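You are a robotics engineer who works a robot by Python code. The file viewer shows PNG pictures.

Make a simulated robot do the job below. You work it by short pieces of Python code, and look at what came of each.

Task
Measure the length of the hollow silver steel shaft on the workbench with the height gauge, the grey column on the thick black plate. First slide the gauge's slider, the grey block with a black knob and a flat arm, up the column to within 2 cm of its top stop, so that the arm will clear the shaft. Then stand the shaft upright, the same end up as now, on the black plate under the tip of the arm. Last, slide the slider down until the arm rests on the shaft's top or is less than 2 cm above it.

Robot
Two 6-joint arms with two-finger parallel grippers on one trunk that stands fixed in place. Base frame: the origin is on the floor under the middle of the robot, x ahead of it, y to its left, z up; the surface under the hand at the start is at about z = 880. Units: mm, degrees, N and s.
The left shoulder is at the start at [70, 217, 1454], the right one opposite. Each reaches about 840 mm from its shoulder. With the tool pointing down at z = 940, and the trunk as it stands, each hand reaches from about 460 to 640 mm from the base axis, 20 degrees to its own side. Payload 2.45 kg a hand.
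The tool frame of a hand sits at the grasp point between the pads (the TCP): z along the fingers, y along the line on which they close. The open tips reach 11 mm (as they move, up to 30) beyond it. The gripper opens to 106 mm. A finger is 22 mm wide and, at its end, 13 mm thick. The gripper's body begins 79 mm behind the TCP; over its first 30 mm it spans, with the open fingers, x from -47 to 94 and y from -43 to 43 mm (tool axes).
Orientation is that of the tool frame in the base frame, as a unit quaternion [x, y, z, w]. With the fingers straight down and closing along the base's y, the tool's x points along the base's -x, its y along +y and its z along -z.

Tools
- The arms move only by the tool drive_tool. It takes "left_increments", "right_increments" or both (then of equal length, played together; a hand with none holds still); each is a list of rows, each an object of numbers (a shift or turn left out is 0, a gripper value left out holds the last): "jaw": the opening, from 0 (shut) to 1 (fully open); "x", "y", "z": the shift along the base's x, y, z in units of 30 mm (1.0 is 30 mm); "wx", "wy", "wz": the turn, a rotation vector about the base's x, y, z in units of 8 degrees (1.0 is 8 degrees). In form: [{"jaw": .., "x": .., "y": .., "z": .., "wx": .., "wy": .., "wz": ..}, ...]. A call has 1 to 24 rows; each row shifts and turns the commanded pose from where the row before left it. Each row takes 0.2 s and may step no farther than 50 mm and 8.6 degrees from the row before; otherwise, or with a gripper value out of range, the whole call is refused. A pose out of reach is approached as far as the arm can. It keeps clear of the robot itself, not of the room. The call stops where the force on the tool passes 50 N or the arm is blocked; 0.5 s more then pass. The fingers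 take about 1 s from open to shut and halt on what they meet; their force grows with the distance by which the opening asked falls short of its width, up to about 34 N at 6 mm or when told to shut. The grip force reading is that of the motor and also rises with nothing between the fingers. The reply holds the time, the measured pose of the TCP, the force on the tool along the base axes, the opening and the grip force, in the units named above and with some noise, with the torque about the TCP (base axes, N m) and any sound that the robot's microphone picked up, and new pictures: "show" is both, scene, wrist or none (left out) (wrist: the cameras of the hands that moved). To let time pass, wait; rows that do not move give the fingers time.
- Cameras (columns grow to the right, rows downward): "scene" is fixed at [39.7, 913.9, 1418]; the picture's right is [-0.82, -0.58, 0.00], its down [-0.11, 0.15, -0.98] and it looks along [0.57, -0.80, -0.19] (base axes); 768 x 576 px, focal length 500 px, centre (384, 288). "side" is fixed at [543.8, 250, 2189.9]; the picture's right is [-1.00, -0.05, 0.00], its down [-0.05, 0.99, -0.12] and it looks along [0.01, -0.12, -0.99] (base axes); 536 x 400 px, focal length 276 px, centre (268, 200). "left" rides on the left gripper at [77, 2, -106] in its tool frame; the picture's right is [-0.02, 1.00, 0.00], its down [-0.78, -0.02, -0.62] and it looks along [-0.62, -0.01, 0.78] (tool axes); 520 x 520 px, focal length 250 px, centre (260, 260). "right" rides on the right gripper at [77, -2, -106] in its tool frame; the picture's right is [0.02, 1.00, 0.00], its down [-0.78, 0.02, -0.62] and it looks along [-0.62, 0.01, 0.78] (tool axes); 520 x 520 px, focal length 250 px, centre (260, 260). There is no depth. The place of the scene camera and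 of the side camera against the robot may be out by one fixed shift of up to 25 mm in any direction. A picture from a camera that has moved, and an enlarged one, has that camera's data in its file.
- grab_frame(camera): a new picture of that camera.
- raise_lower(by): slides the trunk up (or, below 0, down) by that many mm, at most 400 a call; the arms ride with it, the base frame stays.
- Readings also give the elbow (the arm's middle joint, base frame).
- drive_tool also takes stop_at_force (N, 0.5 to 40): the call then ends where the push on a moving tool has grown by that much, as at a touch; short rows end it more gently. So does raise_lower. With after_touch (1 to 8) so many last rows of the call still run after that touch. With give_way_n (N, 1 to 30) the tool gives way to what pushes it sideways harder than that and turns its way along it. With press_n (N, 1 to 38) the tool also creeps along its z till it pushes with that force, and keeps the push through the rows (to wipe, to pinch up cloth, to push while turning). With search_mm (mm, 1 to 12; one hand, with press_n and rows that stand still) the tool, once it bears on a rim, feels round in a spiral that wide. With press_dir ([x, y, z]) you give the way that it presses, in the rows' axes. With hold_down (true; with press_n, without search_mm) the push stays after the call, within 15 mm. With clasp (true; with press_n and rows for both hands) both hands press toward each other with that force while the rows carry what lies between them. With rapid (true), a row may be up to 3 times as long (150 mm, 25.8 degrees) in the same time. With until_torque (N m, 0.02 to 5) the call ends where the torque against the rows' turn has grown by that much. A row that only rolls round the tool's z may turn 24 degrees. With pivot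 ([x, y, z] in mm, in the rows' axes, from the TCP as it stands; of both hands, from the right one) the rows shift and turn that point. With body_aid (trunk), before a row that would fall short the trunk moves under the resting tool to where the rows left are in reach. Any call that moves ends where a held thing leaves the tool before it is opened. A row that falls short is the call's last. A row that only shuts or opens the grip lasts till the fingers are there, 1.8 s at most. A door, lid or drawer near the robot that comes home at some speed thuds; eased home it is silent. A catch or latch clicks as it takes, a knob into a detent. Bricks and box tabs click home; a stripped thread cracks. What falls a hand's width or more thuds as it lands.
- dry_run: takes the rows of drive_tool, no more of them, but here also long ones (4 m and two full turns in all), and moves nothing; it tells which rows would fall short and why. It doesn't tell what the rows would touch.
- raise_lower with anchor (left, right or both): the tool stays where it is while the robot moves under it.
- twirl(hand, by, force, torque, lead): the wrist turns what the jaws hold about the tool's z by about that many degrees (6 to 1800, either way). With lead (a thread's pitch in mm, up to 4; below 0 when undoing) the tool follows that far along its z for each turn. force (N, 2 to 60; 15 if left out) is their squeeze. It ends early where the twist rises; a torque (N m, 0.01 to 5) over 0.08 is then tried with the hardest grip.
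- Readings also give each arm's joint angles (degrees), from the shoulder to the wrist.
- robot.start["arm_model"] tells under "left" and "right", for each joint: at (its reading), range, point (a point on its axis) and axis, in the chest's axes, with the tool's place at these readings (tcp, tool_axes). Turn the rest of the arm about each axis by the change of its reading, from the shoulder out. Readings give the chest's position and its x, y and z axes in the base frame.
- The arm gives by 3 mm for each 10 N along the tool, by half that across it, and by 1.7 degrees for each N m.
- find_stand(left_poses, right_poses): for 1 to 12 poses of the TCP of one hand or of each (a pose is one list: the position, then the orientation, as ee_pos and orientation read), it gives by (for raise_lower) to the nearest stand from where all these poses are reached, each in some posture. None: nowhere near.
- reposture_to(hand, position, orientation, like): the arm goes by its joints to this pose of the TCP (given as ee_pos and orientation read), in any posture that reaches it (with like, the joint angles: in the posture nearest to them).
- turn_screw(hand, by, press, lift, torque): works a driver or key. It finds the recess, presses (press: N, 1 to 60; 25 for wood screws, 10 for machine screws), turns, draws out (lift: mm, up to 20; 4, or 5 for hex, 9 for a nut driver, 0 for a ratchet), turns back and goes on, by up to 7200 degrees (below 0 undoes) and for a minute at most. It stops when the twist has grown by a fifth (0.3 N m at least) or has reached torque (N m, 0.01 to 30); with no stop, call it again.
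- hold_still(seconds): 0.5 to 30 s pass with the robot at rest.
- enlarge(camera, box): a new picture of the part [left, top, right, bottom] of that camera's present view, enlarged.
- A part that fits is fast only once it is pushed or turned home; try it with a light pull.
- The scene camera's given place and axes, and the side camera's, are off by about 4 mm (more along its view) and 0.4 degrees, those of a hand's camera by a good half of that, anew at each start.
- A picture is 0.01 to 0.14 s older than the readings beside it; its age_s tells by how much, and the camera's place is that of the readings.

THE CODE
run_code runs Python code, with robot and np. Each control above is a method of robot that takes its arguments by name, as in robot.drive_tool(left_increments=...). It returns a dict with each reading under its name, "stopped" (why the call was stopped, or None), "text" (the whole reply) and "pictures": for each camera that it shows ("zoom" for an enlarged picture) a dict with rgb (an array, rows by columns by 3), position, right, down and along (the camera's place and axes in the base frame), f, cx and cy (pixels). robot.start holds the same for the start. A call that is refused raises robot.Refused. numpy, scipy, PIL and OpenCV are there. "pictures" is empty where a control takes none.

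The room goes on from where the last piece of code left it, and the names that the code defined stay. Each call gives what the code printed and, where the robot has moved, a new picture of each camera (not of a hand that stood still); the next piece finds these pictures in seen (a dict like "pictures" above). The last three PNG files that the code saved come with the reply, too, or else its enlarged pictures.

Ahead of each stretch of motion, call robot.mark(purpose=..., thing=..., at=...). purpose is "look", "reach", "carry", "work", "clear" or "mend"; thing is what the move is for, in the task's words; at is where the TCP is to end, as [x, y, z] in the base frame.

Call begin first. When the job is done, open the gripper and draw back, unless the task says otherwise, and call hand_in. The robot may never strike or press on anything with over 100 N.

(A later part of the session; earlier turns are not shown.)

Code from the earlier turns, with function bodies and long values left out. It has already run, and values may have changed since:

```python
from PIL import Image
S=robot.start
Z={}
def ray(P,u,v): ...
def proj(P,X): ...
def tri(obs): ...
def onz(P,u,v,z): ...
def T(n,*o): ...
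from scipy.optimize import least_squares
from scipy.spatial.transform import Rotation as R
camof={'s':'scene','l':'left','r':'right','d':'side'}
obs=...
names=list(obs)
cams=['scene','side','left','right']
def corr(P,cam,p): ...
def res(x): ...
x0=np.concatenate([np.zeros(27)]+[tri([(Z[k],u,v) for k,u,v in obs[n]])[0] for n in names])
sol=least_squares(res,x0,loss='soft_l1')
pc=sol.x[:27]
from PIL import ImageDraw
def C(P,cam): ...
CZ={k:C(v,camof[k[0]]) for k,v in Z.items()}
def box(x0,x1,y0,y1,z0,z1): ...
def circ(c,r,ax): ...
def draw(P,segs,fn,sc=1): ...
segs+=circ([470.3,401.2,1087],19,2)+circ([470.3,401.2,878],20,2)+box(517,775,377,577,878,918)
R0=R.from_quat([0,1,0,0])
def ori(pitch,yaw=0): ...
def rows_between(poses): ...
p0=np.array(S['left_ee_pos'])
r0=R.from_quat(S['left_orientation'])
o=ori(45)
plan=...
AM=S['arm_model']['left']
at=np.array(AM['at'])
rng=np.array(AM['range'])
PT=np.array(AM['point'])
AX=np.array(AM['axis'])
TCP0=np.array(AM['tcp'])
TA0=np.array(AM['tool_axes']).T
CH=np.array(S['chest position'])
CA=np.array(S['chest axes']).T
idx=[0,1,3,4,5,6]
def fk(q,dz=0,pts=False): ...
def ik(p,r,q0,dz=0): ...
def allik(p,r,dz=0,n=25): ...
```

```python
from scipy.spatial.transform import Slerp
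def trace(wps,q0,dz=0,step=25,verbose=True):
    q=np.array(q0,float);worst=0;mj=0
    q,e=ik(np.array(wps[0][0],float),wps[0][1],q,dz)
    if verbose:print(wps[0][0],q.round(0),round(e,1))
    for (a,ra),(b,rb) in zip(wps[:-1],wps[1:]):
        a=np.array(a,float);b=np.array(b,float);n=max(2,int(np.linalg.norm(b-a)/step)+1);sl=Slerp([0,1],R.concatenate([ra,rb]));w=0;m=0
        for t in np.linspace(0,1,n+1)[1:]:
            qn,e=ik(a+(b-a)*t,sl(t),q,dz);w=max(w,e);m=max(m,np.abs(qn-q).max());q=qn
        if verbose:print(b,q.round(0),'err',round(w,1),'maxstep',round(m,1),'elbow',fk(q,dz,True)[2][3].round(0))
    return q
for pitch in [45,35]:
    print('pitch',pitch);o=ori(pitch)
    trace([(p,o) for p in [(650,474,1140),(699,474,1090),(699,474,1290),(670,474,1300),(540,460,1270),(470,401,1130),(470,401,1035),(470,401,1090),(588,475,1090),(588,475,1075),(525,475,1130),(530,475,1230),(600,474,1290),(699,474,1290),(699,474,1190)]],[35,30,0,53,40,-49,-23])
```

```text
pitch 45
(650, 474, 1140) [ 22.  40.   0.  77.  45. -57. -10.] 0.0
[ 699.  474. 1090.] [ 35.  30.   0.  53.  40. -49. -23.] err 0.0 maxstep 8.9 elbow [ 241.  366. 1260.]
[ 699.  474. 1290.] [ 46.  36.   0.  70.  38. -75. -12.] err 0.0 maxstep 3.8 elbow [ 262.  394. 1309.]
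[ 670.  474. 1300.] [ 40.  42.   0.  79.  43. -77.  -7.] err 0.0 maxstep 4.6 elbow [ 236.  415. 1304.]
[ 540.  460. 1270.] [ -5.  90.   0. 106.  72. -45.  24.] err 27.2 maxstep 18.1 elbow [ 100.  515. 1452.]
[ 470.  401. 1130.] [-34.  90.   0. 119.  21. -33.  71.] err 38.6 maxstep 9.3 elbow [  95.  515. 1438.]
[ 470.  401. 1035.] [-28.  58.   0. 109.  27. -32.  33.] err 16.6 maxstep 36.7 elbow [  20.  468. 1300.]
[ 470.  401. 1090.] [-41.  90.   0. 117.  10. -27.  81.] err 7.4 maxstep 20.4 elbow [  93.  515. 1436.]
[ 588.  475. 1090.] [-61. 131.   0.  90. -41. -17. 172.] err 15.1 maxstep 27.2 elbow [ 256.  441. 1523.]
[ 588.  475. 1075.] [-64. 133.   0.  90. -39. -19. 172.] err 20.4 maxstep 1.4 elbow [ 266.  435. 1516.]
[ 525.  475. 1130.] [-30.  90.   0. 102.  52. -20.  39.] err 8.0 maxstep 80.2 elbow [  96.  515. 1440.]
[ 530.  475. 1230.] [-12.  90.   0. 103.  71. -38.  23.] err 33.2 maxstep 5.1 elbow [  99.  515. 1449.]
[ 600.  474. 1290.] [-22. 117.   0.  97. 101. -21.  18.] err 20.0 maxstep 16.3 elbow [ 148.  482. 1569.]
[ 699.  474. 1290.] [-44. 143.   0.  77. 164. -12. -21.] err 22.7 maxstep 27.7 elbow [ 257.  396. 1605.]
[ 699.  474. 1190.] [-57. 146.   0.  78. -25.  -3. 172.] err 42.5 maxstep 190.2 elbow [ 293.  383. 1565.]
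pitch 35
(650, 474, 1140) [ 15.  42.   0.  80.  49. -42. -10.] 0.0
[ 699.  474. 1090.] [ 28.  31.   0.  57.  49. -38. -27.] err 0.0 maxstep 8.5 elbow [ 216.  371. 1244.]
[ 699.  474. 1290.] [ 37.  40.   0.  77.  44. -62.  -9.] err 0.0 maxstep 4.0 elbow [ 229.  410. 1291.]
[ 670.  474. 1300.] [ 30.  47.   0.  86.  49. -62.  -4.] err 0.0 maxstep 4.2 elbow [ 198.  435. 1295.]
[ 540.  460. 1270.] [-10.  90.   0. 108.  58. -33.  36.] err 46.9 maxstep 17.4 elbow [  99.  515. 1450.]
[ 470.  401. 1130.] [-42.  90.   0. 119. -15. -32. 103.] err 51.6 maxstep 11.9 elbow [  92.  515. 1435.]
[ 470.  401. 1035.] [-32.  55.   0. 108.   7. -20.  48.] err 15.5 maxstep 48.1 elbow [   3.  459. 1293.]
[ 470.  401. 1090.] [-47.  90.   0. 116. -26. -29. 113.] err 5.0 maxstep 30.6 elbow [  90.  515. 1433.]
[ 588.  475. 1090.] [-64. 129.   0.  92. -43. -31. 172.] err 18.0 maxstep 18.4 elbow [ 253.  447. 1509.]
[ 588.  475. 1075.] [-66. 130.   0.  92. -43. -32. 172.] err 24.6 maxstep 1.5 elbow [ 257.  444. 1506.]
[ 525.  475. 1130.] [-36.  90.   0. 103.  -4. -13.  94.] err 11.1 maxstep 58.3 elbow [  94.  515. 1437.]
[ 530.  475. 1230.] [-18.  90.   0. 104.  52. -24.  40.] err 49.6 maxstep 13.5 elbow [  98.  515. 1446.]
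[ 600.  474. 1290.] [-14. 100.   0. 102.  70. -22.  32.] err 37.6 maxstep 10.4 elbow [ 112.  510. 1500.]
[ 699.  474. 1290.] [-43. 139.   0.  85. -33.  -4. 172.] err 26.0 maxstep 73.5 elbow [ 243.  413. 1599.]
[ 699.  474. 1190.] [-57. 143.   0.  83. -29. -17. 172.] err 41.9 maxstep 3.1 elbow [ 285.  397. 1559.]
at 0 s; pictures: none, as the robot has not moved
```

```python
W=[((650,474,1140),ori(45)),((699,474,1090),ori(45)),((699,474,1290),ori(45)),((660,470,1305),ori(45,6)),((570,445,1285),ori(45,28)),((500,415,1220),ori(45,35)),((470,401,1130),ori(42,35)),((470,401,1050),ori(42,35)),((470,401,1102),ori(42,35)),((588,475,1102),ori(42,30)),((588,475,1090),ori(42,30)),((525,440,1140),ori(42,35)),((520,435,1230),ori(45,35)),((570,450,1285),ori(45,28)),((660,470,1305),ori(45,6)),((699,474,1290),ori(45)),((699,474,1190),ori(45))]
trace(W,[35,30,0,53,40,-49,-23])
for tgt in [(650,474,1140),(640,474,1160)]:
    qg,e=ik(np.array(tgt,float),ori(45),[22,40,0,77,45,-57,-10]);print(qg.round(1))
    for t in np.linspace(0,1,11):
        p,M,J=fk(at+(qg-at)*t,0,True);print(round(t,1),p.round(0),M[:,2].round(2),'wrist',J[5].round(0),'elbow',J[3].round(0))
```

```text
(650, 474, 1140) [ 22.  40.   0.  77.  45. -57. -10.] 0.0
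[ 699.  474. 1090.] [ 35.  30.   0.  53.  40. -49. -23.] err 0.0 maxstep 8.9 elbow [ 241.  366. 1260.]
[ 699.  474. 1290.] [ 46.  36.   0.  70.  38. -75. -12.] err 0.0 maxstep 3.8 elbow [ 262.  394. 1309.]
[ 660.  470. 1305.] [ 38.  42.   0.  85.  38. -79.   2.] err 0.0 maxstep 7.7 elbow [ 229.  415. 1298.]
[ 570.  445. 1285.] [ 19.  50.   0. 112.  27. -88.  39.] err 0.0 maxstep 10.1 elbow [ 160.  444. 1282.]
[ 500.  415. 1220.] [ -2.  57.   0. 126.  21. -86.  62.] err 0.0 maxstep 4.8 elbow [  94.  468. 1294.]
[ 470.  401. 1130.] [-17.  44.   0. 126.   1. -75.  61.] err 0.0 maxstep 5.4 elbow [  37.  423. 1241.]
[ 470.  401. 1050.] [-18.  29.   0. 115. -10. -63.  55.] err 0.0 maxstep 4.4 elbow [  19.  361. 1198.]
[ 470.  401. 1102.] [-17.  38.   0. 122.  -3. -71.  58.] err 0.0 maxstep 3.2 elbow [  28.  399. 1221.]
[ 588.  475. 1102.] [  6.  36.   0.  94.   8. -59.  38.] err 0.0 maxstep 5.5 elbow [ 126.  390. 1218.]
[ 588.  475. 1090.] [  6.  34.   0.  92.   7. -58.  38.] err 0.0 maxstep 0.9 elbow [ 125.  385. 1214.]
[ 525.  440. 1140.] [ -5.  43.   0. 114.   6. -72.  53.] err 0.0 maxstep 5.9 elbow [  81.  419. 1234.]
[ 520.  435. 1230.] [  3.  57.   0. 121.  23. -85.  57.] err 0.0 maxstep 4.3 elbow [ 107.  465. 1292.]
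[ 570.  450. 1285.] [ 18.  51.   0. 111.  28. -87.  39.] err 0.0 maxstep 4.7 elbow [ 157.  448. 1286.]
[ 660.  470. 1305.] [ 38.  42.   0.  85.  38. -79.   2.] err 0.0 maxstep 10.1 elbow [ 229.  415. 1298.]
[ 699.  474. 1290.] [ 46.  36.   0.  70.  38. -75. -12.] err 0.0 maxstep 7.7 elbow [ 262.  394. 1309.]
[ 699.  474. 1190.] [ 37.  34.   0.  66.  39. -63. -15.] err 0.0 maxstep 2.5 elbow [ 241.  385. 1277.]
[ 21.8  39.9   0.   76.6  44.7 -56.8 -10.2]
0.0 [ 331.  476. 1560.] [ 0.  0. -1.] wrist [ 331.  476. 1777.] elbow [  36.  443. 1648.]
0.1 [ 364.  510. 1525.] [ 0.1  -0.01 -0.99] wrist [ 341.  513. 1740.] elbow [  47.  471. 1611.]
0.2 [ 398.  539. 1485.] [ 0.2  -0.02 -0.98] wrist [ 354.  543. 1697.] elbow [  60.  492. 1572.]
0.3 [ 432.  561. 1442.] [ 0.29 -0.02 -0.96] wrist [ 369.  566. 1650.] elbow [  75.  506. 1530.]
0.4 [ 466.  576. 1397.] [ 0.37 -0.02 -0.93] wrist [ 386.  581. 1599.] elbow [  90.  514. 1486.]
0.5 [ 500.  582. 1351.] [ 0.44 -0.02 -0.9 ] wrist [ 404.  587. 1545.] elbow [ 106.  513. 1442.]
0.6 [ 533.  580. 1304.] [ 0.51 -0.02 -0.86] wrist [ 423.  583. 1491.] elbow [ 123.  506. 1398.]
0.7 [ 565.  568. 1258.] [ 0.56 -0.01 -0.83] wrist [ 443.  570. 1437.] elbow [ 139.  491. 1357.]
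0.8 [ 595.  546. 1214.] [ 0.62 -0.   -0.79] wrist [ 462.  547. 1385.] elbow [ 155.  469. 1318.]
0.9 [ 624.  515. 1174.] [ 0.66 -0.   -0.75] wrist [ 480.  515. 1337.] elbow [ 169.  441. 1284.]
1.0 [ 650.  474. 1140.] [ 0.71  0.   -0.71] wrist [ 497.  474. 1293.] elbow [ 182.  408. 1254.]
[ 19.9  43.1   0.   81.2  46.5 -58.6  -7. ]
0.0 [ 331.  476. 1560.] [ 0.  0. -1.] wrist [ 331.  476. 1777.] elbow [  36.  443. 1648.]
0.1 [ 363.  508. 1524.] [ 0.09 -0.01 -1.  ] wrist [ 342.  510. 1740.] elbow [  47.  470. 1613.]
0.2 [ 396.  534. 1484.] [ 0.18 -0.01 -0.98] wrist [ 356.  537. 1697.] elbow [  60.  491. 1575.]
0.3 [ 429.  554. 1442.] [ 0.27 -0.01 -0.96] wrist [ 371.  557. 1651.] elbow [  74.  505. 1534.]
0.4 [ 462.  567. 1398.] [ 0.34 -0.02 -0.94] wrist [ 387.  570. 1602.] elbow [  88.  513. 1492.]
0.5 [ 495.  572. 1354.] [ 0.42 -0.01 -0.91] wrist [ 405.  575. 1551.] elbow [ 103.  514. 1449.]
0.6 [ 527.  569. 1310.] [ 0.48 -0.01 -0.87] wrist [ 422.  571. 1500.] elbow [ 118.  508. 1407.]
0.7 [ 558.  558. 1267.] [ 0.55 -0.01 -0.84] wrist [ 439.  559. 1449.] elbow [ 133.  495. 1366.]
0.8 [ 587.  538. 1227.] [ 0.6 -0.  -0.8] wrist [ 456.  539. 1400.] elbow [ 147.  476. 1327.]
0.9 [ 615.  510. 1191.] [ 0.66 -0.   -0.75] wrist [ 472.  510. 1355.] elbow [ 160.  451. 1292.]
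1.0 [ 640.  474. 1160.] [ 0.71  0.   -0.71] wrist [ 487.  474. 1313.] elbow [ 172.  420. 1261.]
at 0 s; pictures: none, as the robot has not moved
```

```python
pre=np.array([643,474.5,1146.])
qg,e=ik(pre,ori(45),[22,40,0,77,45,-57,-10])
robot.mark(purpose='reach',thing="the gauge's slider",at=[701,474.5,1088])
r=robot.reposture_to(hand='left',position=pre.tolist(),orientation=ori(45).as_quat().tolist(),like=qg.tolist())
print(r['text'])
```

```text
time: 4.1
left_ee_pos: [643.3, 474.3, 1145.8]
left_orientation: [0.001, 0.924, 0.001, 0.383]
left_force: [0.1, -0.1, 0.7]
left_torque: [0.01, -0.01, -0.01]
left_width: 105.9
left_gripper_force: 0.0
left_joint angles: [19.4, 42.2, 0.0, 80.1, 45.9, -57.2, -7.9]
left_elbow: [169.8, 418.2, 1254.4]
right_ee_pos: [400.4, -338.1, 1445.0]
right_orientation: [-0.001, 1.0, 0.001, 0.0]
right_force: [0.0, 0.1, 0.2]
right_torque: [-0.02, -0.03, -0.01]
right_width: 105.8
right_gripper_force: 0.1
right_joint angles: [4.6, 146.3, 0.0, 109.5, 145.6, -78.3, 10.9]
right_elbow: [79.8, -382.3, 1706.2]
trunk travel left (down, up): [-927.0, 13.0]
chest position: [3.6, 1.2, 1453.9]
chest axes: [[1.0, 0.0, -0.0024], [0.0, 1.0, -0.0005], [0.0024, 0.0005, 1.0]]
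at 4 s; pictures: scene, left, side
```

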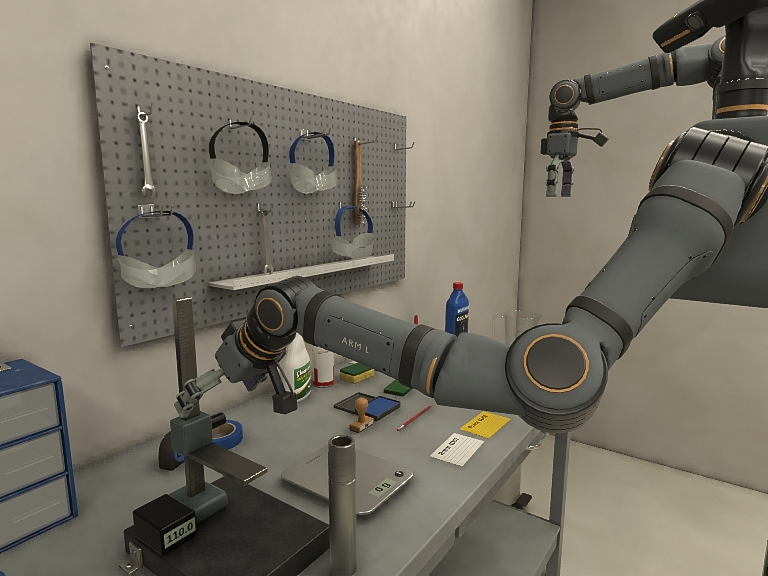

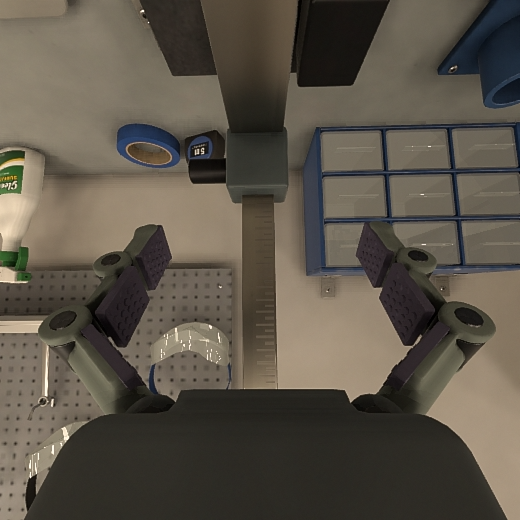

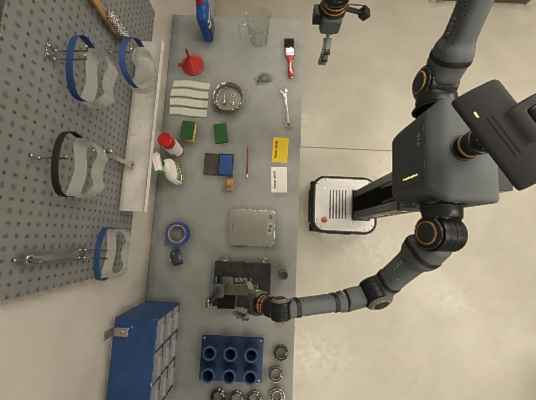

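```python
Z['l7']=robot.enlarge(camera='left',box=[130,90,400,360])['pictures']['zoom']
Z['s7']=robot.enlarge(camera='scene',box=[140,310,330,480])['pictures']['zoom']
segs=box(706,746,448.5,500.5,1028,1083)+box(571,706,453,497,1028,1036)+box(720.5,732.5,459.7,487.7,950,1278)+circ([726,415,1058],10,1)+circ([726,448.5,1058],10,1)
draw(Z['l7'],segs,'o1.png',2)
def toolsegs(p,r,bx):
    M=r.as_matrix();return [(p+M@np.array(a),p+M@np.array(b)) for a,b in bx]
p=np.array(r['left_ee_pos']);rr=R.from_quat(r['left_orientation'])
draw(C(Z['s7'],'scene'),toolsegs(p,rr,box(-47,94,-43,43,-109,-79)+box(-11,11,53,66,-20,11)+box(-11,11,-66,-53,-20,11)),'o2.png')
Image.fromarray(Z['l7']['rgb']).resize((1040,1040),Image.LANCZOS).save('o3.png')
```

```text
at 4 s; pictures: o1.png, o2.png, o3.png
```

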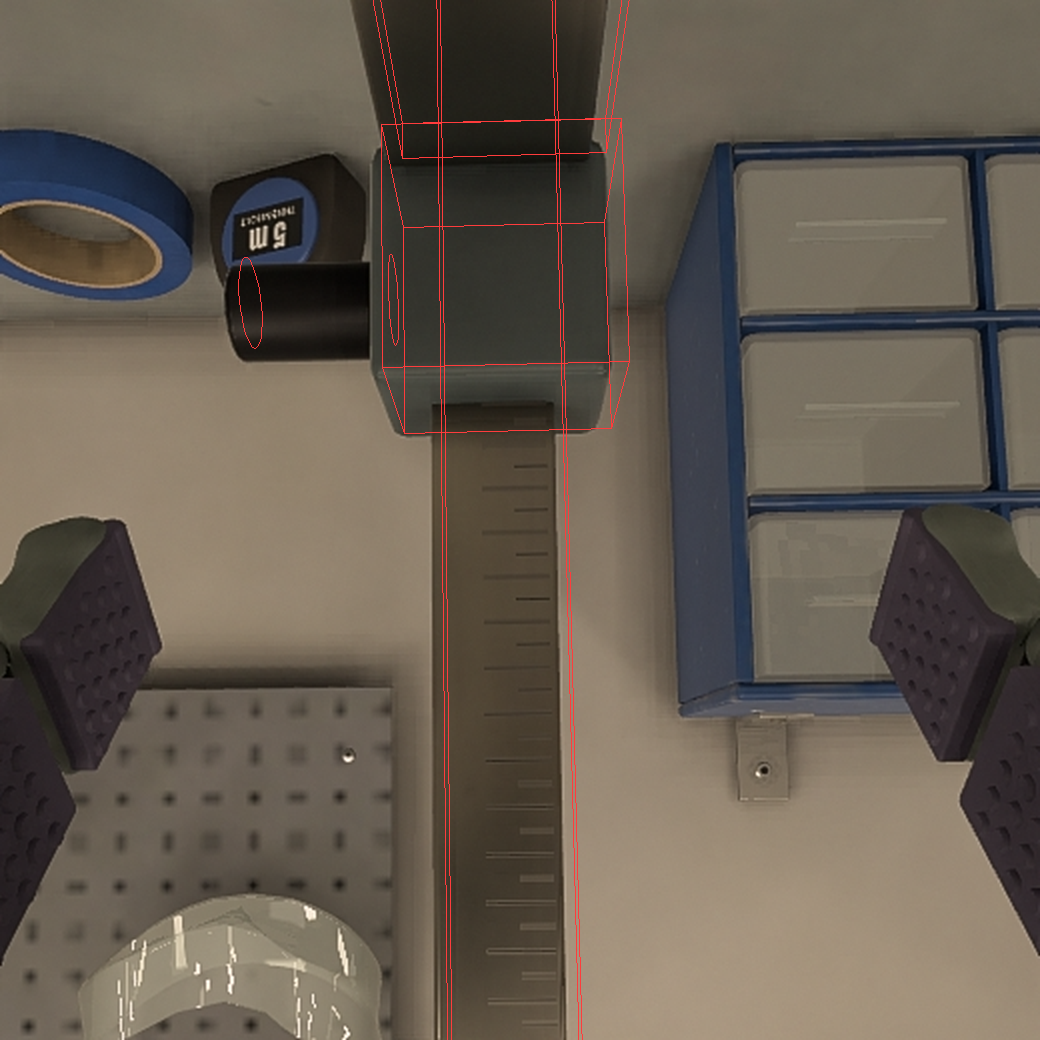

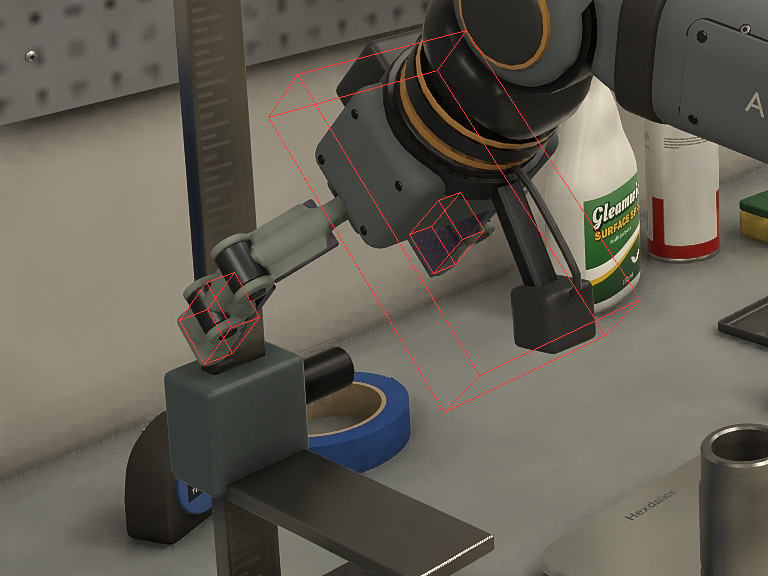

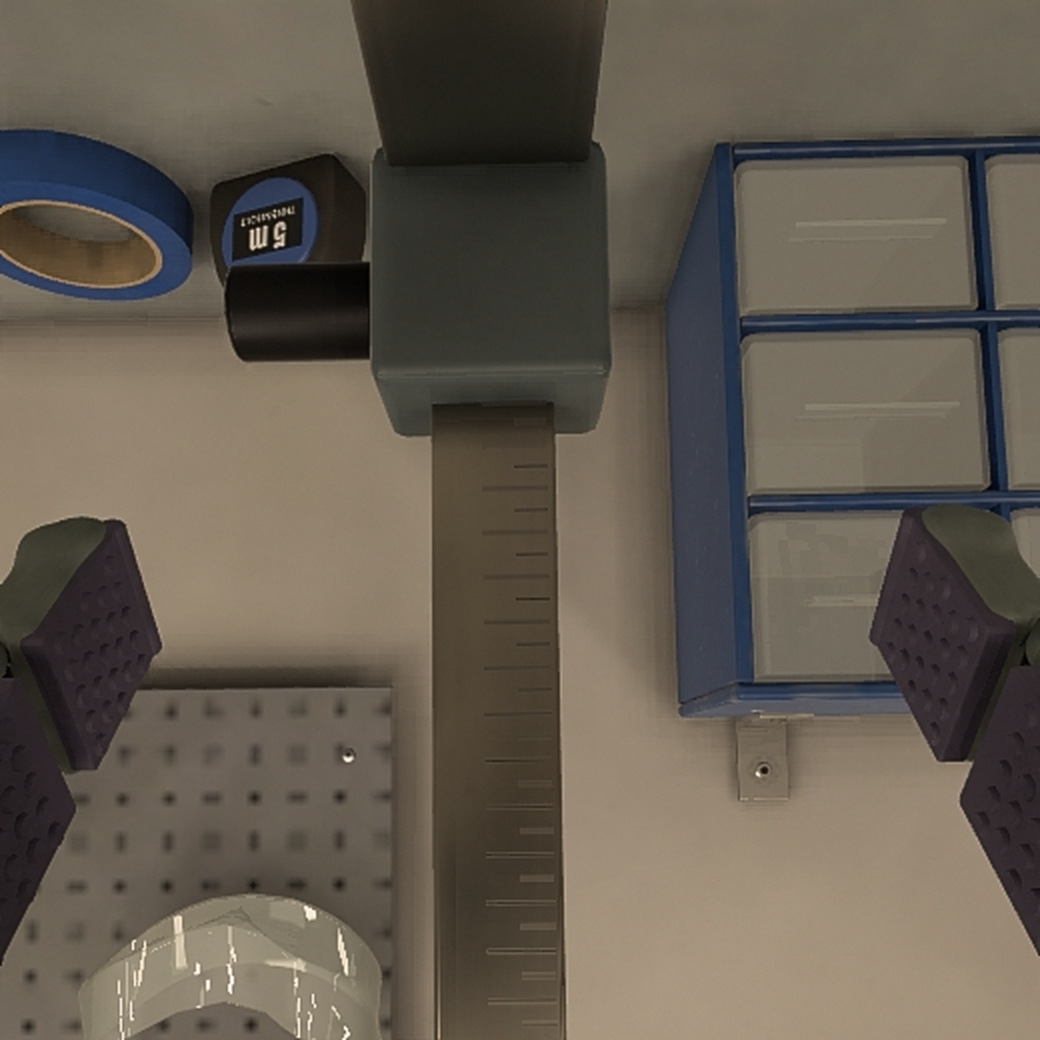

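```python
P=Z['l7']
for nm,X in [('tipL',(0,-53,11)),('tipLa',(11,-53,11)),('tipLb',(-11,-53,11)),('tipRa',(11,53,11)),('tipRb',(-11,53,11))]:
    print(nm,(proj(P,p+rr.apply(X))*2).round(0))
Rl0=R.from_quat(S['left_orientation'])
hand_rot={k:Rl0 for k in Z if k[0]=='l'}; hand_rot['l7']=rr
def corr2(k,pp):
    P=Z[k];cam=camof[k[0]]
    if cam!='left':return corr(P,cam,pp)
    D=hand_rot[k]*Rl0.inv();q=pp.copy();q[12:15]=D.apply(pp[12:15]);q[15:18]=D.apply(pp[15:18]);return corr(P,cam,q)
obs['root+y'].append(('l7',589/2,160/2));obs['root-y'].append(('l7',388/2,165/2))
obs['sl_tf+y'].append(('l7',605/2,370/2));obs['sl_tf-y'].append(('l7',377/2,375/2))
obs['knob']=[('s2',426,145),('l2',165,250),('d1',134,157),('l7',236/2,312/2)]
obs['colroot+y']=[('l7',553/2,403/2),('s2',229,157),('l2',270,265)]
obs['colroot-y']=[('l7',432/2,405/2),('s2',307,129),('l2',230,265)]
del obs['pl_b+y']
def fit():
    global names,pc,PX
    names=list(obs)
    def res(x):
        p=x[:27];X=x[27:].reshape(-1,3);r=[];cc={}
        for n,Xi in zip(names,X):
            for k,u,v in obs[n]:
                if k not in cc:cc[k]=corr2(k,p)
                Q=cc[k]
                sig=max(1.0,Q['f']/ {'s':500,'l':250,'r':250,'d':276}[k[0]]*0.35)
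                r+=list((proj(Q,Xi)-[u,v])/sig)
        for i in range(4):
            r+=list(p[6*i:6*i+3]/(3.0 if i<2 else 1.5)); r+=list(p[6*i+3:6*i+6]/(0.3 if i<2 else 0.2))
        r+=list(p[24:27]/14)
        return np.array(r)
    x0=np.concatenate([pc]+[tri([(corr2(k,pc),u,v) for k,u,v in obs[n]])[0] for n in names])
    sol=least_squares(res,x0,loss='soft_l1')
    pc=sol.x[:27];print(pc[:24].reshape(4,6).round(2),pc[24:].round(1),sol.cost)
    PX=dict(zip(names,sol.x[27:].reshape(-1,3)))
    for n in names[8:]:
        print(n,PX[n].round(1),[(proj(corr2(k,pc),PX[n])-[u,v]).round(1).tolist() for k,u,v in obs[n]])
fit()
```

```text
tipL [147. 575.]
tipLa [128. 509.]
tipLb [165. 634.]
tipRa [888. 495.]
tipRb [855. 623.]
[[ 0.99 -0.17  0.31 -0.29 -0.06 -0.07]
 [-1.18 -0.19  0.23 -0.16  0.06 -0.24]
 [-0.21  0.08  0.12 -0.44 -0.04 -0.08]
 [ 0.05  0.01 -0.07 -0.04  0.06 -0.19]] [-3.5 -9.4 21. ] 19.33711379927709
T [529.7 155.5 900. ] [[0.3, 0.4], [-0.9, -0.4], [-0.0, 0.3], [-0.6, 0.1]]
pen_tip [ 658.  -199.1  883.2] [[-0.2, 0.2], [0.4, 0.0], [0.1, -0.1], [0.5, 0.1]]
tip+y [ 571.4  491.9 1038.7] [[0.3, 0.0], [0.0, -0.1], [-0.7, 0.4]]
tip-y [ 571.3  449.1 1038.5] [[0.1, -0.1], [0.4, -0.2], [-0.3, -0.4]]
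col+y [ 721.6  483.1 1279.4] [[0.4, 0.5], [-0.4, 0.4], [-0.1, 1.3]]
col-y [ 721.   456.4 1279.4] [[-0.9, -0.0], [-0.4, 0.2], [1.2, -0.6]]
sl_tf+y [ 707.9  493.9 1083.7] [[-0.9, -0.9], [-0.7, -1.5], [-0.0, -0.2]]
sl_tf-y [ 707.8  445.5 1084.1] [[-0.1, 0.7], [0.1, -0.3], [-0.2, 0.3]]
sl_tb+y [ 742.7  495.  1084.7] [[-0.2, -0.1], [-0.2, -0.3]]
root+y [ 704.6  491.3 1038.4] [[-0.3, -0.3], [0.1, -0.3], [-0.1, -0.1]]
root-y [ 705.4  448.2 1037.8] [[0.3, -0.2], [0.5, 1.0], [0.0, -0.2]]
shaft_top [ 470.   397.5 1090.2] [[-0.0, -0.0], [-0.4, -0.3], [-0.7, 0.7]]
pl_f+y [517.2 568.1 927.5] [[-0.4, -0.1], [-0.3, 0.8]]
pl_b-y [775.8 373.8 916.7] [[1.6, -0.1], [3.5, 0.8], [0.1, 1.2], [-0.6, -0.1]]
knob [ 725.   409.9 1060.7] [[-0.7, 0.3], [-0.3, -0.7], [1.1, -3.7], [0.1, 0.3]]
colroot+y [ 721.2  483.4 1085.8] [[0.3, 0.3], [0.6, 1.0], [-0.9, 0.9]]
colroot-y [ 720.8  456.2 1085.5] [[0.4, -0.5], [0.4, -0.9], [-0.6, 0.7]]
at 4 s; pictures: none, as the robot has not moved
```

```python
from scipy.interpolate import PchipInterpolator
cur=[pre.copy(),ori(45)]
def path_rows(wps,n,jaw=None,ease=True):
    """wps: list of (pos,pitch,yaw) from the present commanded pose on; smooth, eased."""
    A=np.array([list(p)+[a,b] for p,a,b in wps],float)
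    s=np.r_[0,np.cumsum(np.linalg.norm(np.diff(A[:,:3],axis=0),axis=1)+2*np.abs(np.diff(A[:,3:],axis=0)).sum(1)+1e-6)]
    f=PchipInterpolator(s/s[-1],A)
    t=np.linspace(0,1,n+1)
    if ease: t=0.35*t+0.65*(1-np.cos(np.pi*t))/2
    B=f(t);poses=[(b[:3],ori(b[3],b[4])) for b in B]
    rows=rows_between(poses)
    if jaw is not None:
        for i,rw in enumerate(rows): rw['jaw']=float(np.interp((i+1)/n,jaw[0],jaw[1]))
    return rows,B
def brief(r):
    print({k:r[k] for k in ['stopped','time','left_ee_pos','left_orientation','left_force','left_torque','left_width','left_gripper_force','left_joint angles']})
G=np.array([699,470,1092.])
rows,B=path_rows([(pre,45,0),((680,470.3,1111),45,0),(G,45,0)],6,jaw=([0,0.8,1],[1,0.64,0.64]))
rows.append({'jaw':0.0})
r=robot.drive_tool(left_increments=rows)
print(r['text'])
```

```text
time: 6.7
left_ee_pos: [700.8, 469.9, 1090.8]
left_orientation: [0.002, 0.924, 0.0, 0.382]
left_force: [1.1, 2.9, 1.8]
left_torque: [-0.03, 0.08, 0.09]
left_width: 51.9
left_gripper_force: 33.5
left_joint angles: [33.2, 30.2, 0.0, 56.2, 39.9, -50.2, -21.6]
left_elbow: [235.9, 369.1, 1255.5]
right_ee_pos: [400.5, -338.0, 1445.0]
right_orientation: [-0.001, 1.0, 0.001, 0.0]
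right_force: [0.3, 0.7, -0.2]
right_torque: [0.0, 0.0, 0.01]
right_width: 105.8
right_gripper_force: 0.0
right_joint angles: [4.7, 146.2, 0.0, 109.6, 145.5, -78.3, 11.0]
right_elbow: [76.8, -380.4, 1702.1]
left joints allow a turn about the tool's z of: [150.0, -190.0]
trunk travel left (down, up): [-927.0, 13.0]
chest position: [4.1, 1.3, 1453.9]
chest axes: [[1.0, 0.0, -0.0027], [0.0, 1.0, -0.0005], [0.0027, 0.0005, 1.0]]
at 7 s; pictures: scene, left, side
```

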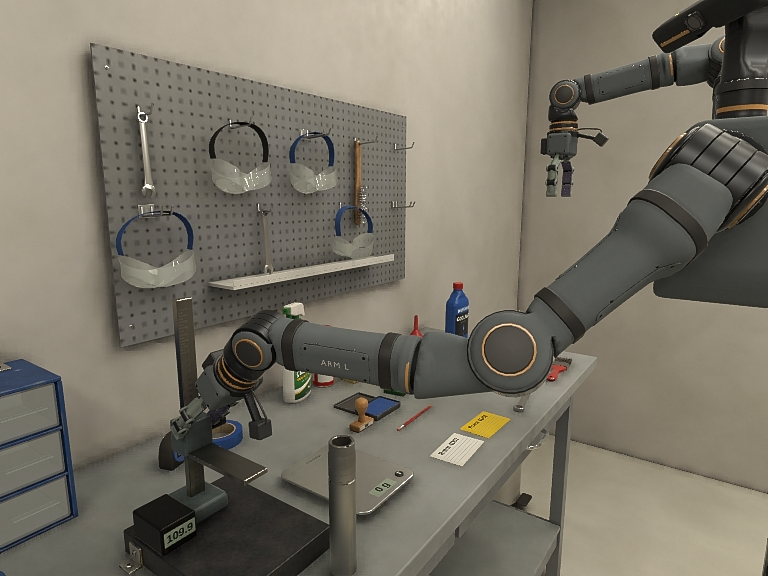

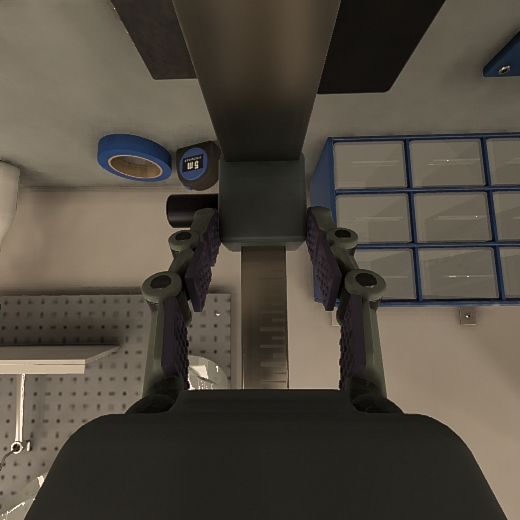

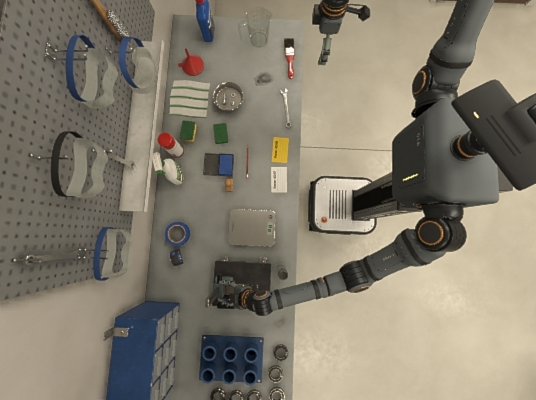

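```python
robot.mark(purpose='work',thing="the gauge's slider",at=[700,470,1280])
rows,B=path_rows([(G,45,0),(G+[0,0,125],45,0)],9)
r=robot.drive_tool(left_increments=rows);brief(r)
Z['s8']=robot.enlarge(camera='scene',box=[120,280,320,570])['pictures']['zoom']
```

```text
{'stopped': None, 'time': 9.1, 'left_ee_pos': [698.5, 470.2, 1216.6], 'left_orientation': [0.001, 0.927, 0.0, 0.376], 'left_force': [1.5, -1.3, -8.6], 'left_torque': [0.05, 0.41, -0.03], 'left_width': 51.9, 'left_gripper_force': 33.2, 'left_joint angles': [37.8, 35.5, 0.0, 70.4, 38.6, -67.6, -12.3]}
at 9 s; pictures: scene, left, side, 025_zoom.png
```

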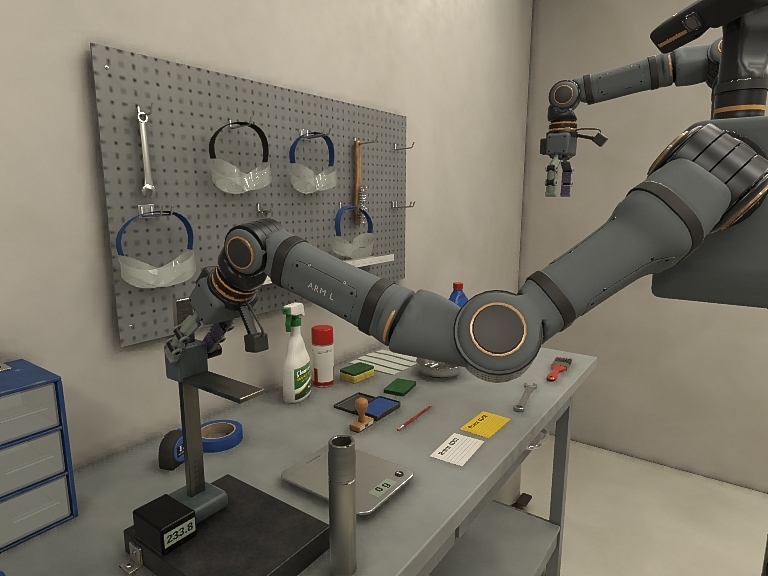

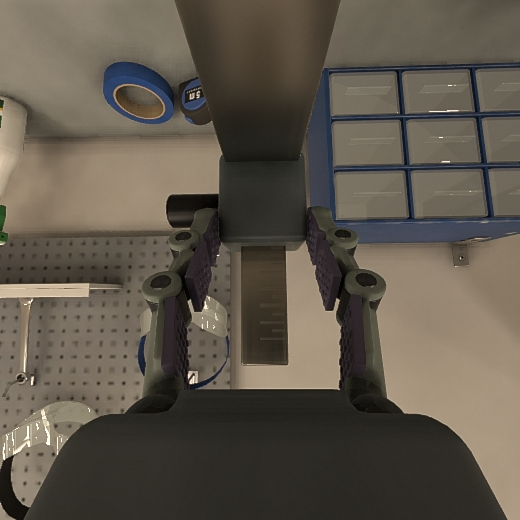

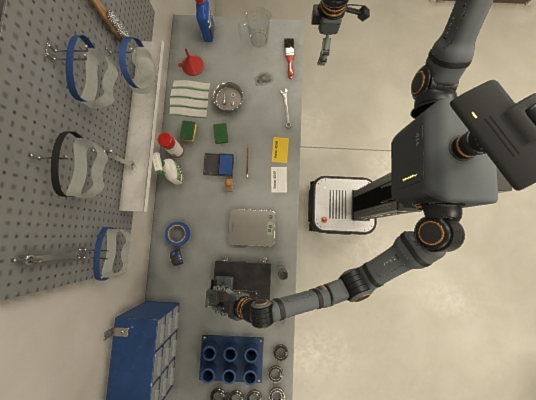

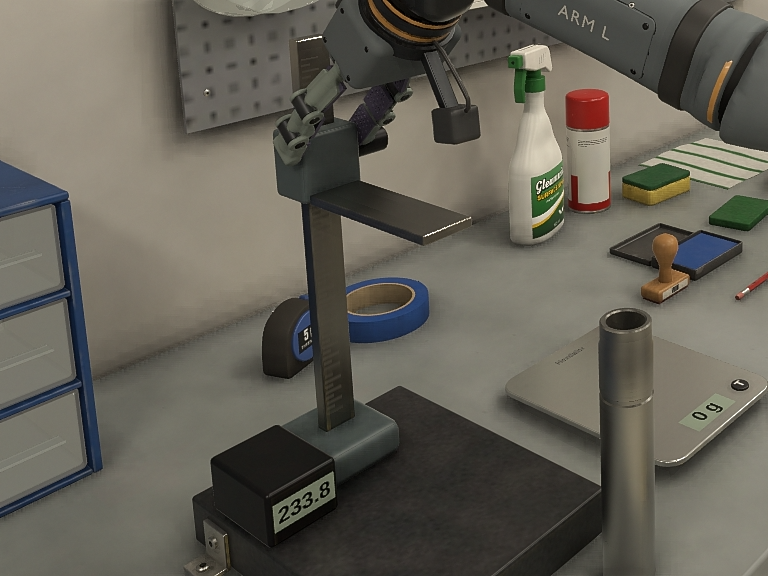

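```python
r=robot.drive_tool(left_increments=[{'z':5/30}]*15,stop_at_force=8);print(r['text'])
Z['s9']=robot.enlarge(camera='scene',box=[120,280,320,570])['pictures']['zoom']
```

```text
time: 12.4
left_ee_pos: [699.2, 471.1, 1271.7]
left_orientation: [0.001, 0.927, -0.001, 0.376]
left_force: [-1.0, -0.5, -16.1]
left_torque: [0.02, 0.23, 0.04]
left_width: 51.9
left_gripper_force: 34.3
left_joint angles: [43.3, 36.5, 0.0, 71.9, 38.2, -74.6, -11.2]
left_elbow: [258.0, 393.6, 1302.3]
right_ee_pos: [402.3, -336.7, 1444.3]
right_orientation: [-0.001, 1.0, 0.001, 0.0]
right_force: [-0.3, -0.2, 0.0]
right_torque: [0.01, -0.01, -0.01]
right_width: 105.8
right_gripper_force: 0.0
right_joint angles: [5.2, 145.8, 0.0, 109.9, 145.2, -78.5, 11.3]
right_elbow: [76.8, -381.6, 1702.9]
left joints allow a turn about the tool's z of: [160.0, -180.0]
trunk travel left (down, up): [-928.0, 12.0]
chest position: [5.3, 1.4, 1455.2]
chest axes: [[1.0, 0.0, -0.0042], [0.0, 1.0, -0.0011], [0.0042, 0.0011, 1.0]]
stopped in row 14 (left hand): the force on the tool changed by as much as was asked; the commanded pose now lies on the row's line, as far along as the tool got
at 12 s; pictures: scene, left, side, 028_zoom.png
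```

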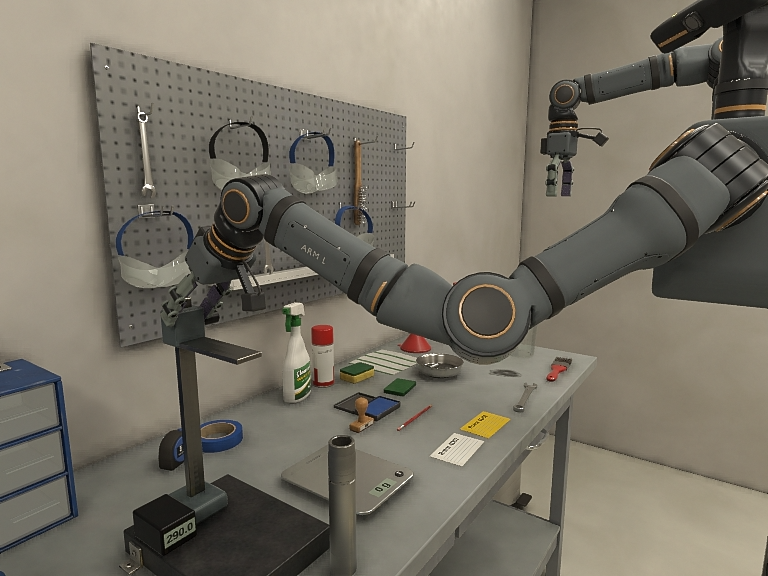

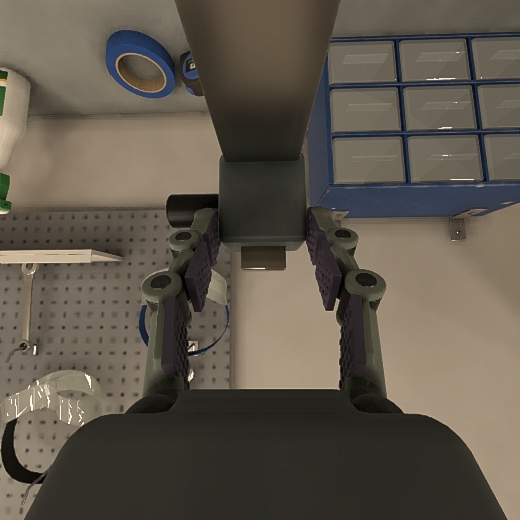

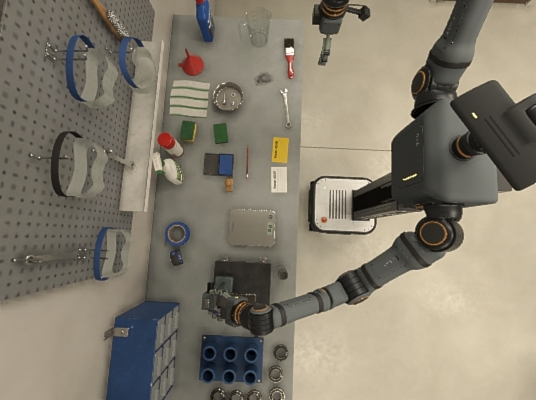

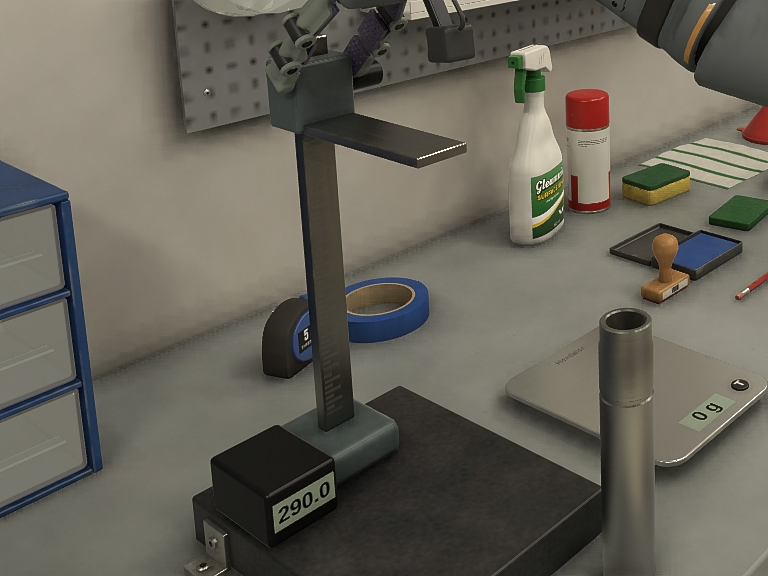

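```python
def boxpts(x0,x1,y0,y1,z0,z1,n=5):
    return np.array([(x,y,z) for x in np.linspace(x0,x1,n) for y in np.linspace(y0,y1,n) for z in np.linspace(z0,z1,n)])
def handpts(w):
    ext=11+19*(1-(w/106)**2);h=w/2
    F=np.vstack([boxpts(-11,11,s*h,s*(h+13),ext-33,ext) for s in(1,-1)]+[boxpts(-14,14,s*h,s*(h+26),ext-45,ext-18) for s in(1,-1)]+[boxpts(-14,14,s*25,s*max(h+5,42),-79,ext-45) for s in(1,-1)])
    Bd=np.vstack([boxpts(-47,40,-43,43,-109,-79,7),boxpts(-60,45,-45,45,-240,-109,7),boxpts(60,100,-20,20,-125,-85)])
    return F,Bd
def dbox(X,b):
    lo=np.array(b[0::2]);hi=np.array(b[1::2]);return np.linalg.norm(np.maximum(np.maximum(lo-X,X-hi),0),axis=1).min()
def dcyl(X,c,r,z0,z1):
    a=np.maximum(np.linalg.norm(X[:,:2]-c,axis=1)-r,0);b=np.maximum(np.maximum(z0-X[:,2],X[:,2]-z1),0);return np.hypot(a,b).min()
def check(B,ws,shaft,zs,q0,reading=290):
    q=np.array(q0,float);za=920+reading
    for b,w in zip(B,ws):
        o=ori(b[3],b[4]);F,Bd=handpts(w);F=b[:3]+o.apply(F);Bd=b[:3]+o.apply(Bd);A=np.vstack([F,Bd])
        q,e=ik(b[:3],o,q)
        print(b.round(0),int(w),'arm %.0f slider %.0f knob %.0f shaftF %.0f shaftB %.0f'%(dbox(A,(571,706,448,492,za,za+8.5)),dbox(A,(705,746,444,496,za,za+56)),dcyl(A[:,[0,2,1]],np.array([725,za+31]),10.5,410,444),dcyl(F,shaft,20,*zs),dcyl(Bd,shaft,20,*zs)),q.round(0),round(e,1))
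top=np.array([699,470,1272.])
PS=np.array([452,385,1130.])
wp=[(top,45,0),((670,468,1288),45,3),((580,445,1278),45,25),((495,408,1222),44,34),(PS,42,35)]
rows,B=path_rows(wp,13,jaw=([0,0.25,1],[0.75,1,1]))
check(B,np.interp(np.linspace(0,1,14),[0,.25,1],[75,106,106]),np.array([470,397.5]),(880,1090),r['left_joint angles'])
print(max(np.linalg.norm([w['x'],w['y'],w['z']])*30 for w in rows),max(np.linalg.norm([w['wx'],w['wy'],w['wz']])*8 for w in rows))
print(robot.dry_run(left_increments=rows)['text'])
```

```text
[ 699.  470. 1272.   45.    0.] 75 arm 35 slider 12 knob 9 shaftF 263 shaftB 194 [ 44.  36.   0.  71.  38. -73. -12.] 0.0
[6.88e+02 4.69e+02 1.28e+03 4.50e+01 1.00e+00] 84 arm 46 slider 17 knob 25 shaftF 261 shaftB 197 [ 41.  38.   0.  75.  39. -75.  -8.] 0.0
[ 671.  468. 1288.   45.    3.] 94 arm 56 slider 32 knob 44 shaftF 257 shaftB 198 [ 38.  40.   0.  81.  39. -76.  -3.] 0.0
[ 651.  465. 1287.   45.    7.] 103 arm 58 slider 48 knob 58 shaftF 246 shaftB 192 [ 33.  43.   0.  88.  39. -77.   5.] 0.0
[ 627.  460. 1286.   45.   13.] 106 arm 55 slider 63 knob 71 shaftF 234 shaftB 186 [ 28.  46.   0.  96.  35. -79.  16.] 0.0
[ 602.  452. 1282.   45.   20.] 106 arm 49 slider 80 knob 86 shaftF 219 shaftB 181 [ 23.  47.   0. 104.  30. -83.  27.] 0.0
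[ 574.  443. 1277.   45.   26.] 106 arm 47 slider 103 knob 105 shaftF 200 shaftB 176 [ 18.  50.   0. 111.  28. -86.  37.] 0.0
[ 543.  431. 1262.   45.   30.] 106 arm 60 slider 132 knob 130 shaftF 173 shaftB 164 [ 10.  54.   0. 119.  26. -87.  48.] 0.0
[ 514.  417. 1241.   44.   33.] 106 arm 72 slider 161 knob 157 shaftF 143 shaftB 153 [  2.  58.   0. 125.  24. -86.  58.] 0.0
[ 492.  406. 1218.   44.   34.] 106 arm 85 slider 184 knob 181 shaftF 117 shaftB 144 [ -5.  60.   0. 129.  20. -85.  65.] 0.0
[ 475.  398. 1192.   43.   35.] 106 arm 101 slider 202 knob 203 shaftF 92 shaftB 137 [-11.  58.   0. 131.  15. -83.  67.] 0.0
[ 464.  392. 1167.   43.   35.] 106 arm 119 slider 218 knob 222 shaftF 69 shaftB 125 [-15.  52.   0. 131.   8. -81.  66.] 0.0
[ 456.  388. 1145.   42.   35.] 106 arm 135 slider 232 knob 237 shaftF 53 shaftB 114 [-18.  46.   0. 131.   2. -79.  64.] 0.0
[ 452.  385. 1130.   42.   35.] 106 arm 147 slider 241 knob 248 shaftF 44 shaftB 107 [-20.  42.   0. 130.  -2. -77.  62.] 0.0
38.84810731516452 7.367618904740273
every row is in reach
at 12 s; pictures: scene, side
```

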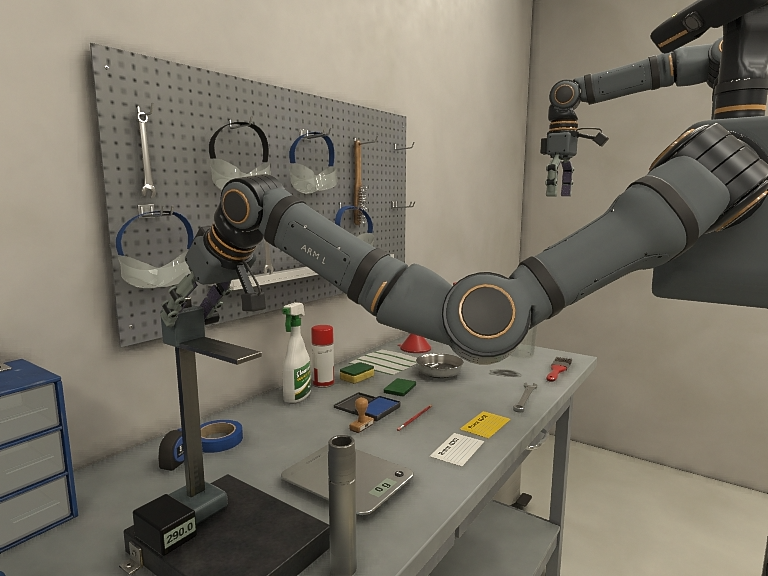

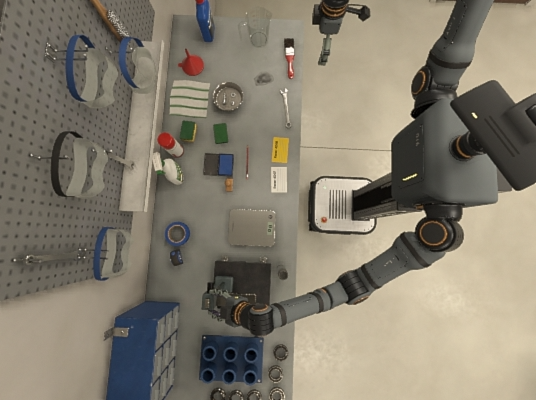

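```python
robot.mark(purpose='clear',thing="the gauge's slider",at=[670,468,1288])
r=robot.drive_tool(left_increments=[{'jaw':0.7}]);brief(r)
top=np.array([699,470,r['left_ee_pos'][2]])
PS=np.array([464,393.3,1130.])
wp=[(top,45,0),((670,468,1288),45,3),((580,445,1278),45,25),((498,409,1220),44,34),(PS,42,35)]
rows,B=path_rows(wp,13,jaw=([0,0.25,1],[0.75,1,1]))
robot.mark(purpose='reach',thing="the hollow silver steel shaft",at=[470,397.5,1055])
r=robot.drive_tool(left_increments=rows);brief(r)
Z['l10']=robot.enlarge(camera='left',box=[130,0,390,260])['pictures']['zoom'];hand_rot['l10']=R.from_quat(r['left_orientation'])
Z['s10']=robot.enlarge(camera='scene',box=[120,280,440,576])['pictures']['zoom']
```

```text
{'stopped': None, 'time': 14.7, 'left_ee_pos': [700.9, 469.9, 1273.9], 'left_orientation': [0.001, 0.927, 0.0, 0.375], 'left_force': [0.1, 0.1, 0.0], 'left_torque': [0.01, -0.01, -0.03], 'left_width': 74.5, 'left_gripper_force': 0.0, 'left_joint angles': [43.9, 36.1, 0.0, 71.2, 37.8, -74.7, -11.6]}
{'stopped': None, 'time': 17.9, 'left_ee_pos': [463.1, 392.1, 1131.0], 'left_orientation': [-0.272, 0.873, 0.121, 0.387], 'left_force': [0.1, 0.4, 0.0], 'left_torque': [0.01, -0.03, -0.01], 'left_width': 104.3, 'left_gripper_force': 0.0, 'left_joint angles': [-18.0, 43.0, 0.0, 128.1, -0.2, -76.3, 61.3]}
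at 18 s; pictures: scene, left, side, 034_zoom.png, 035_zoom.png
```

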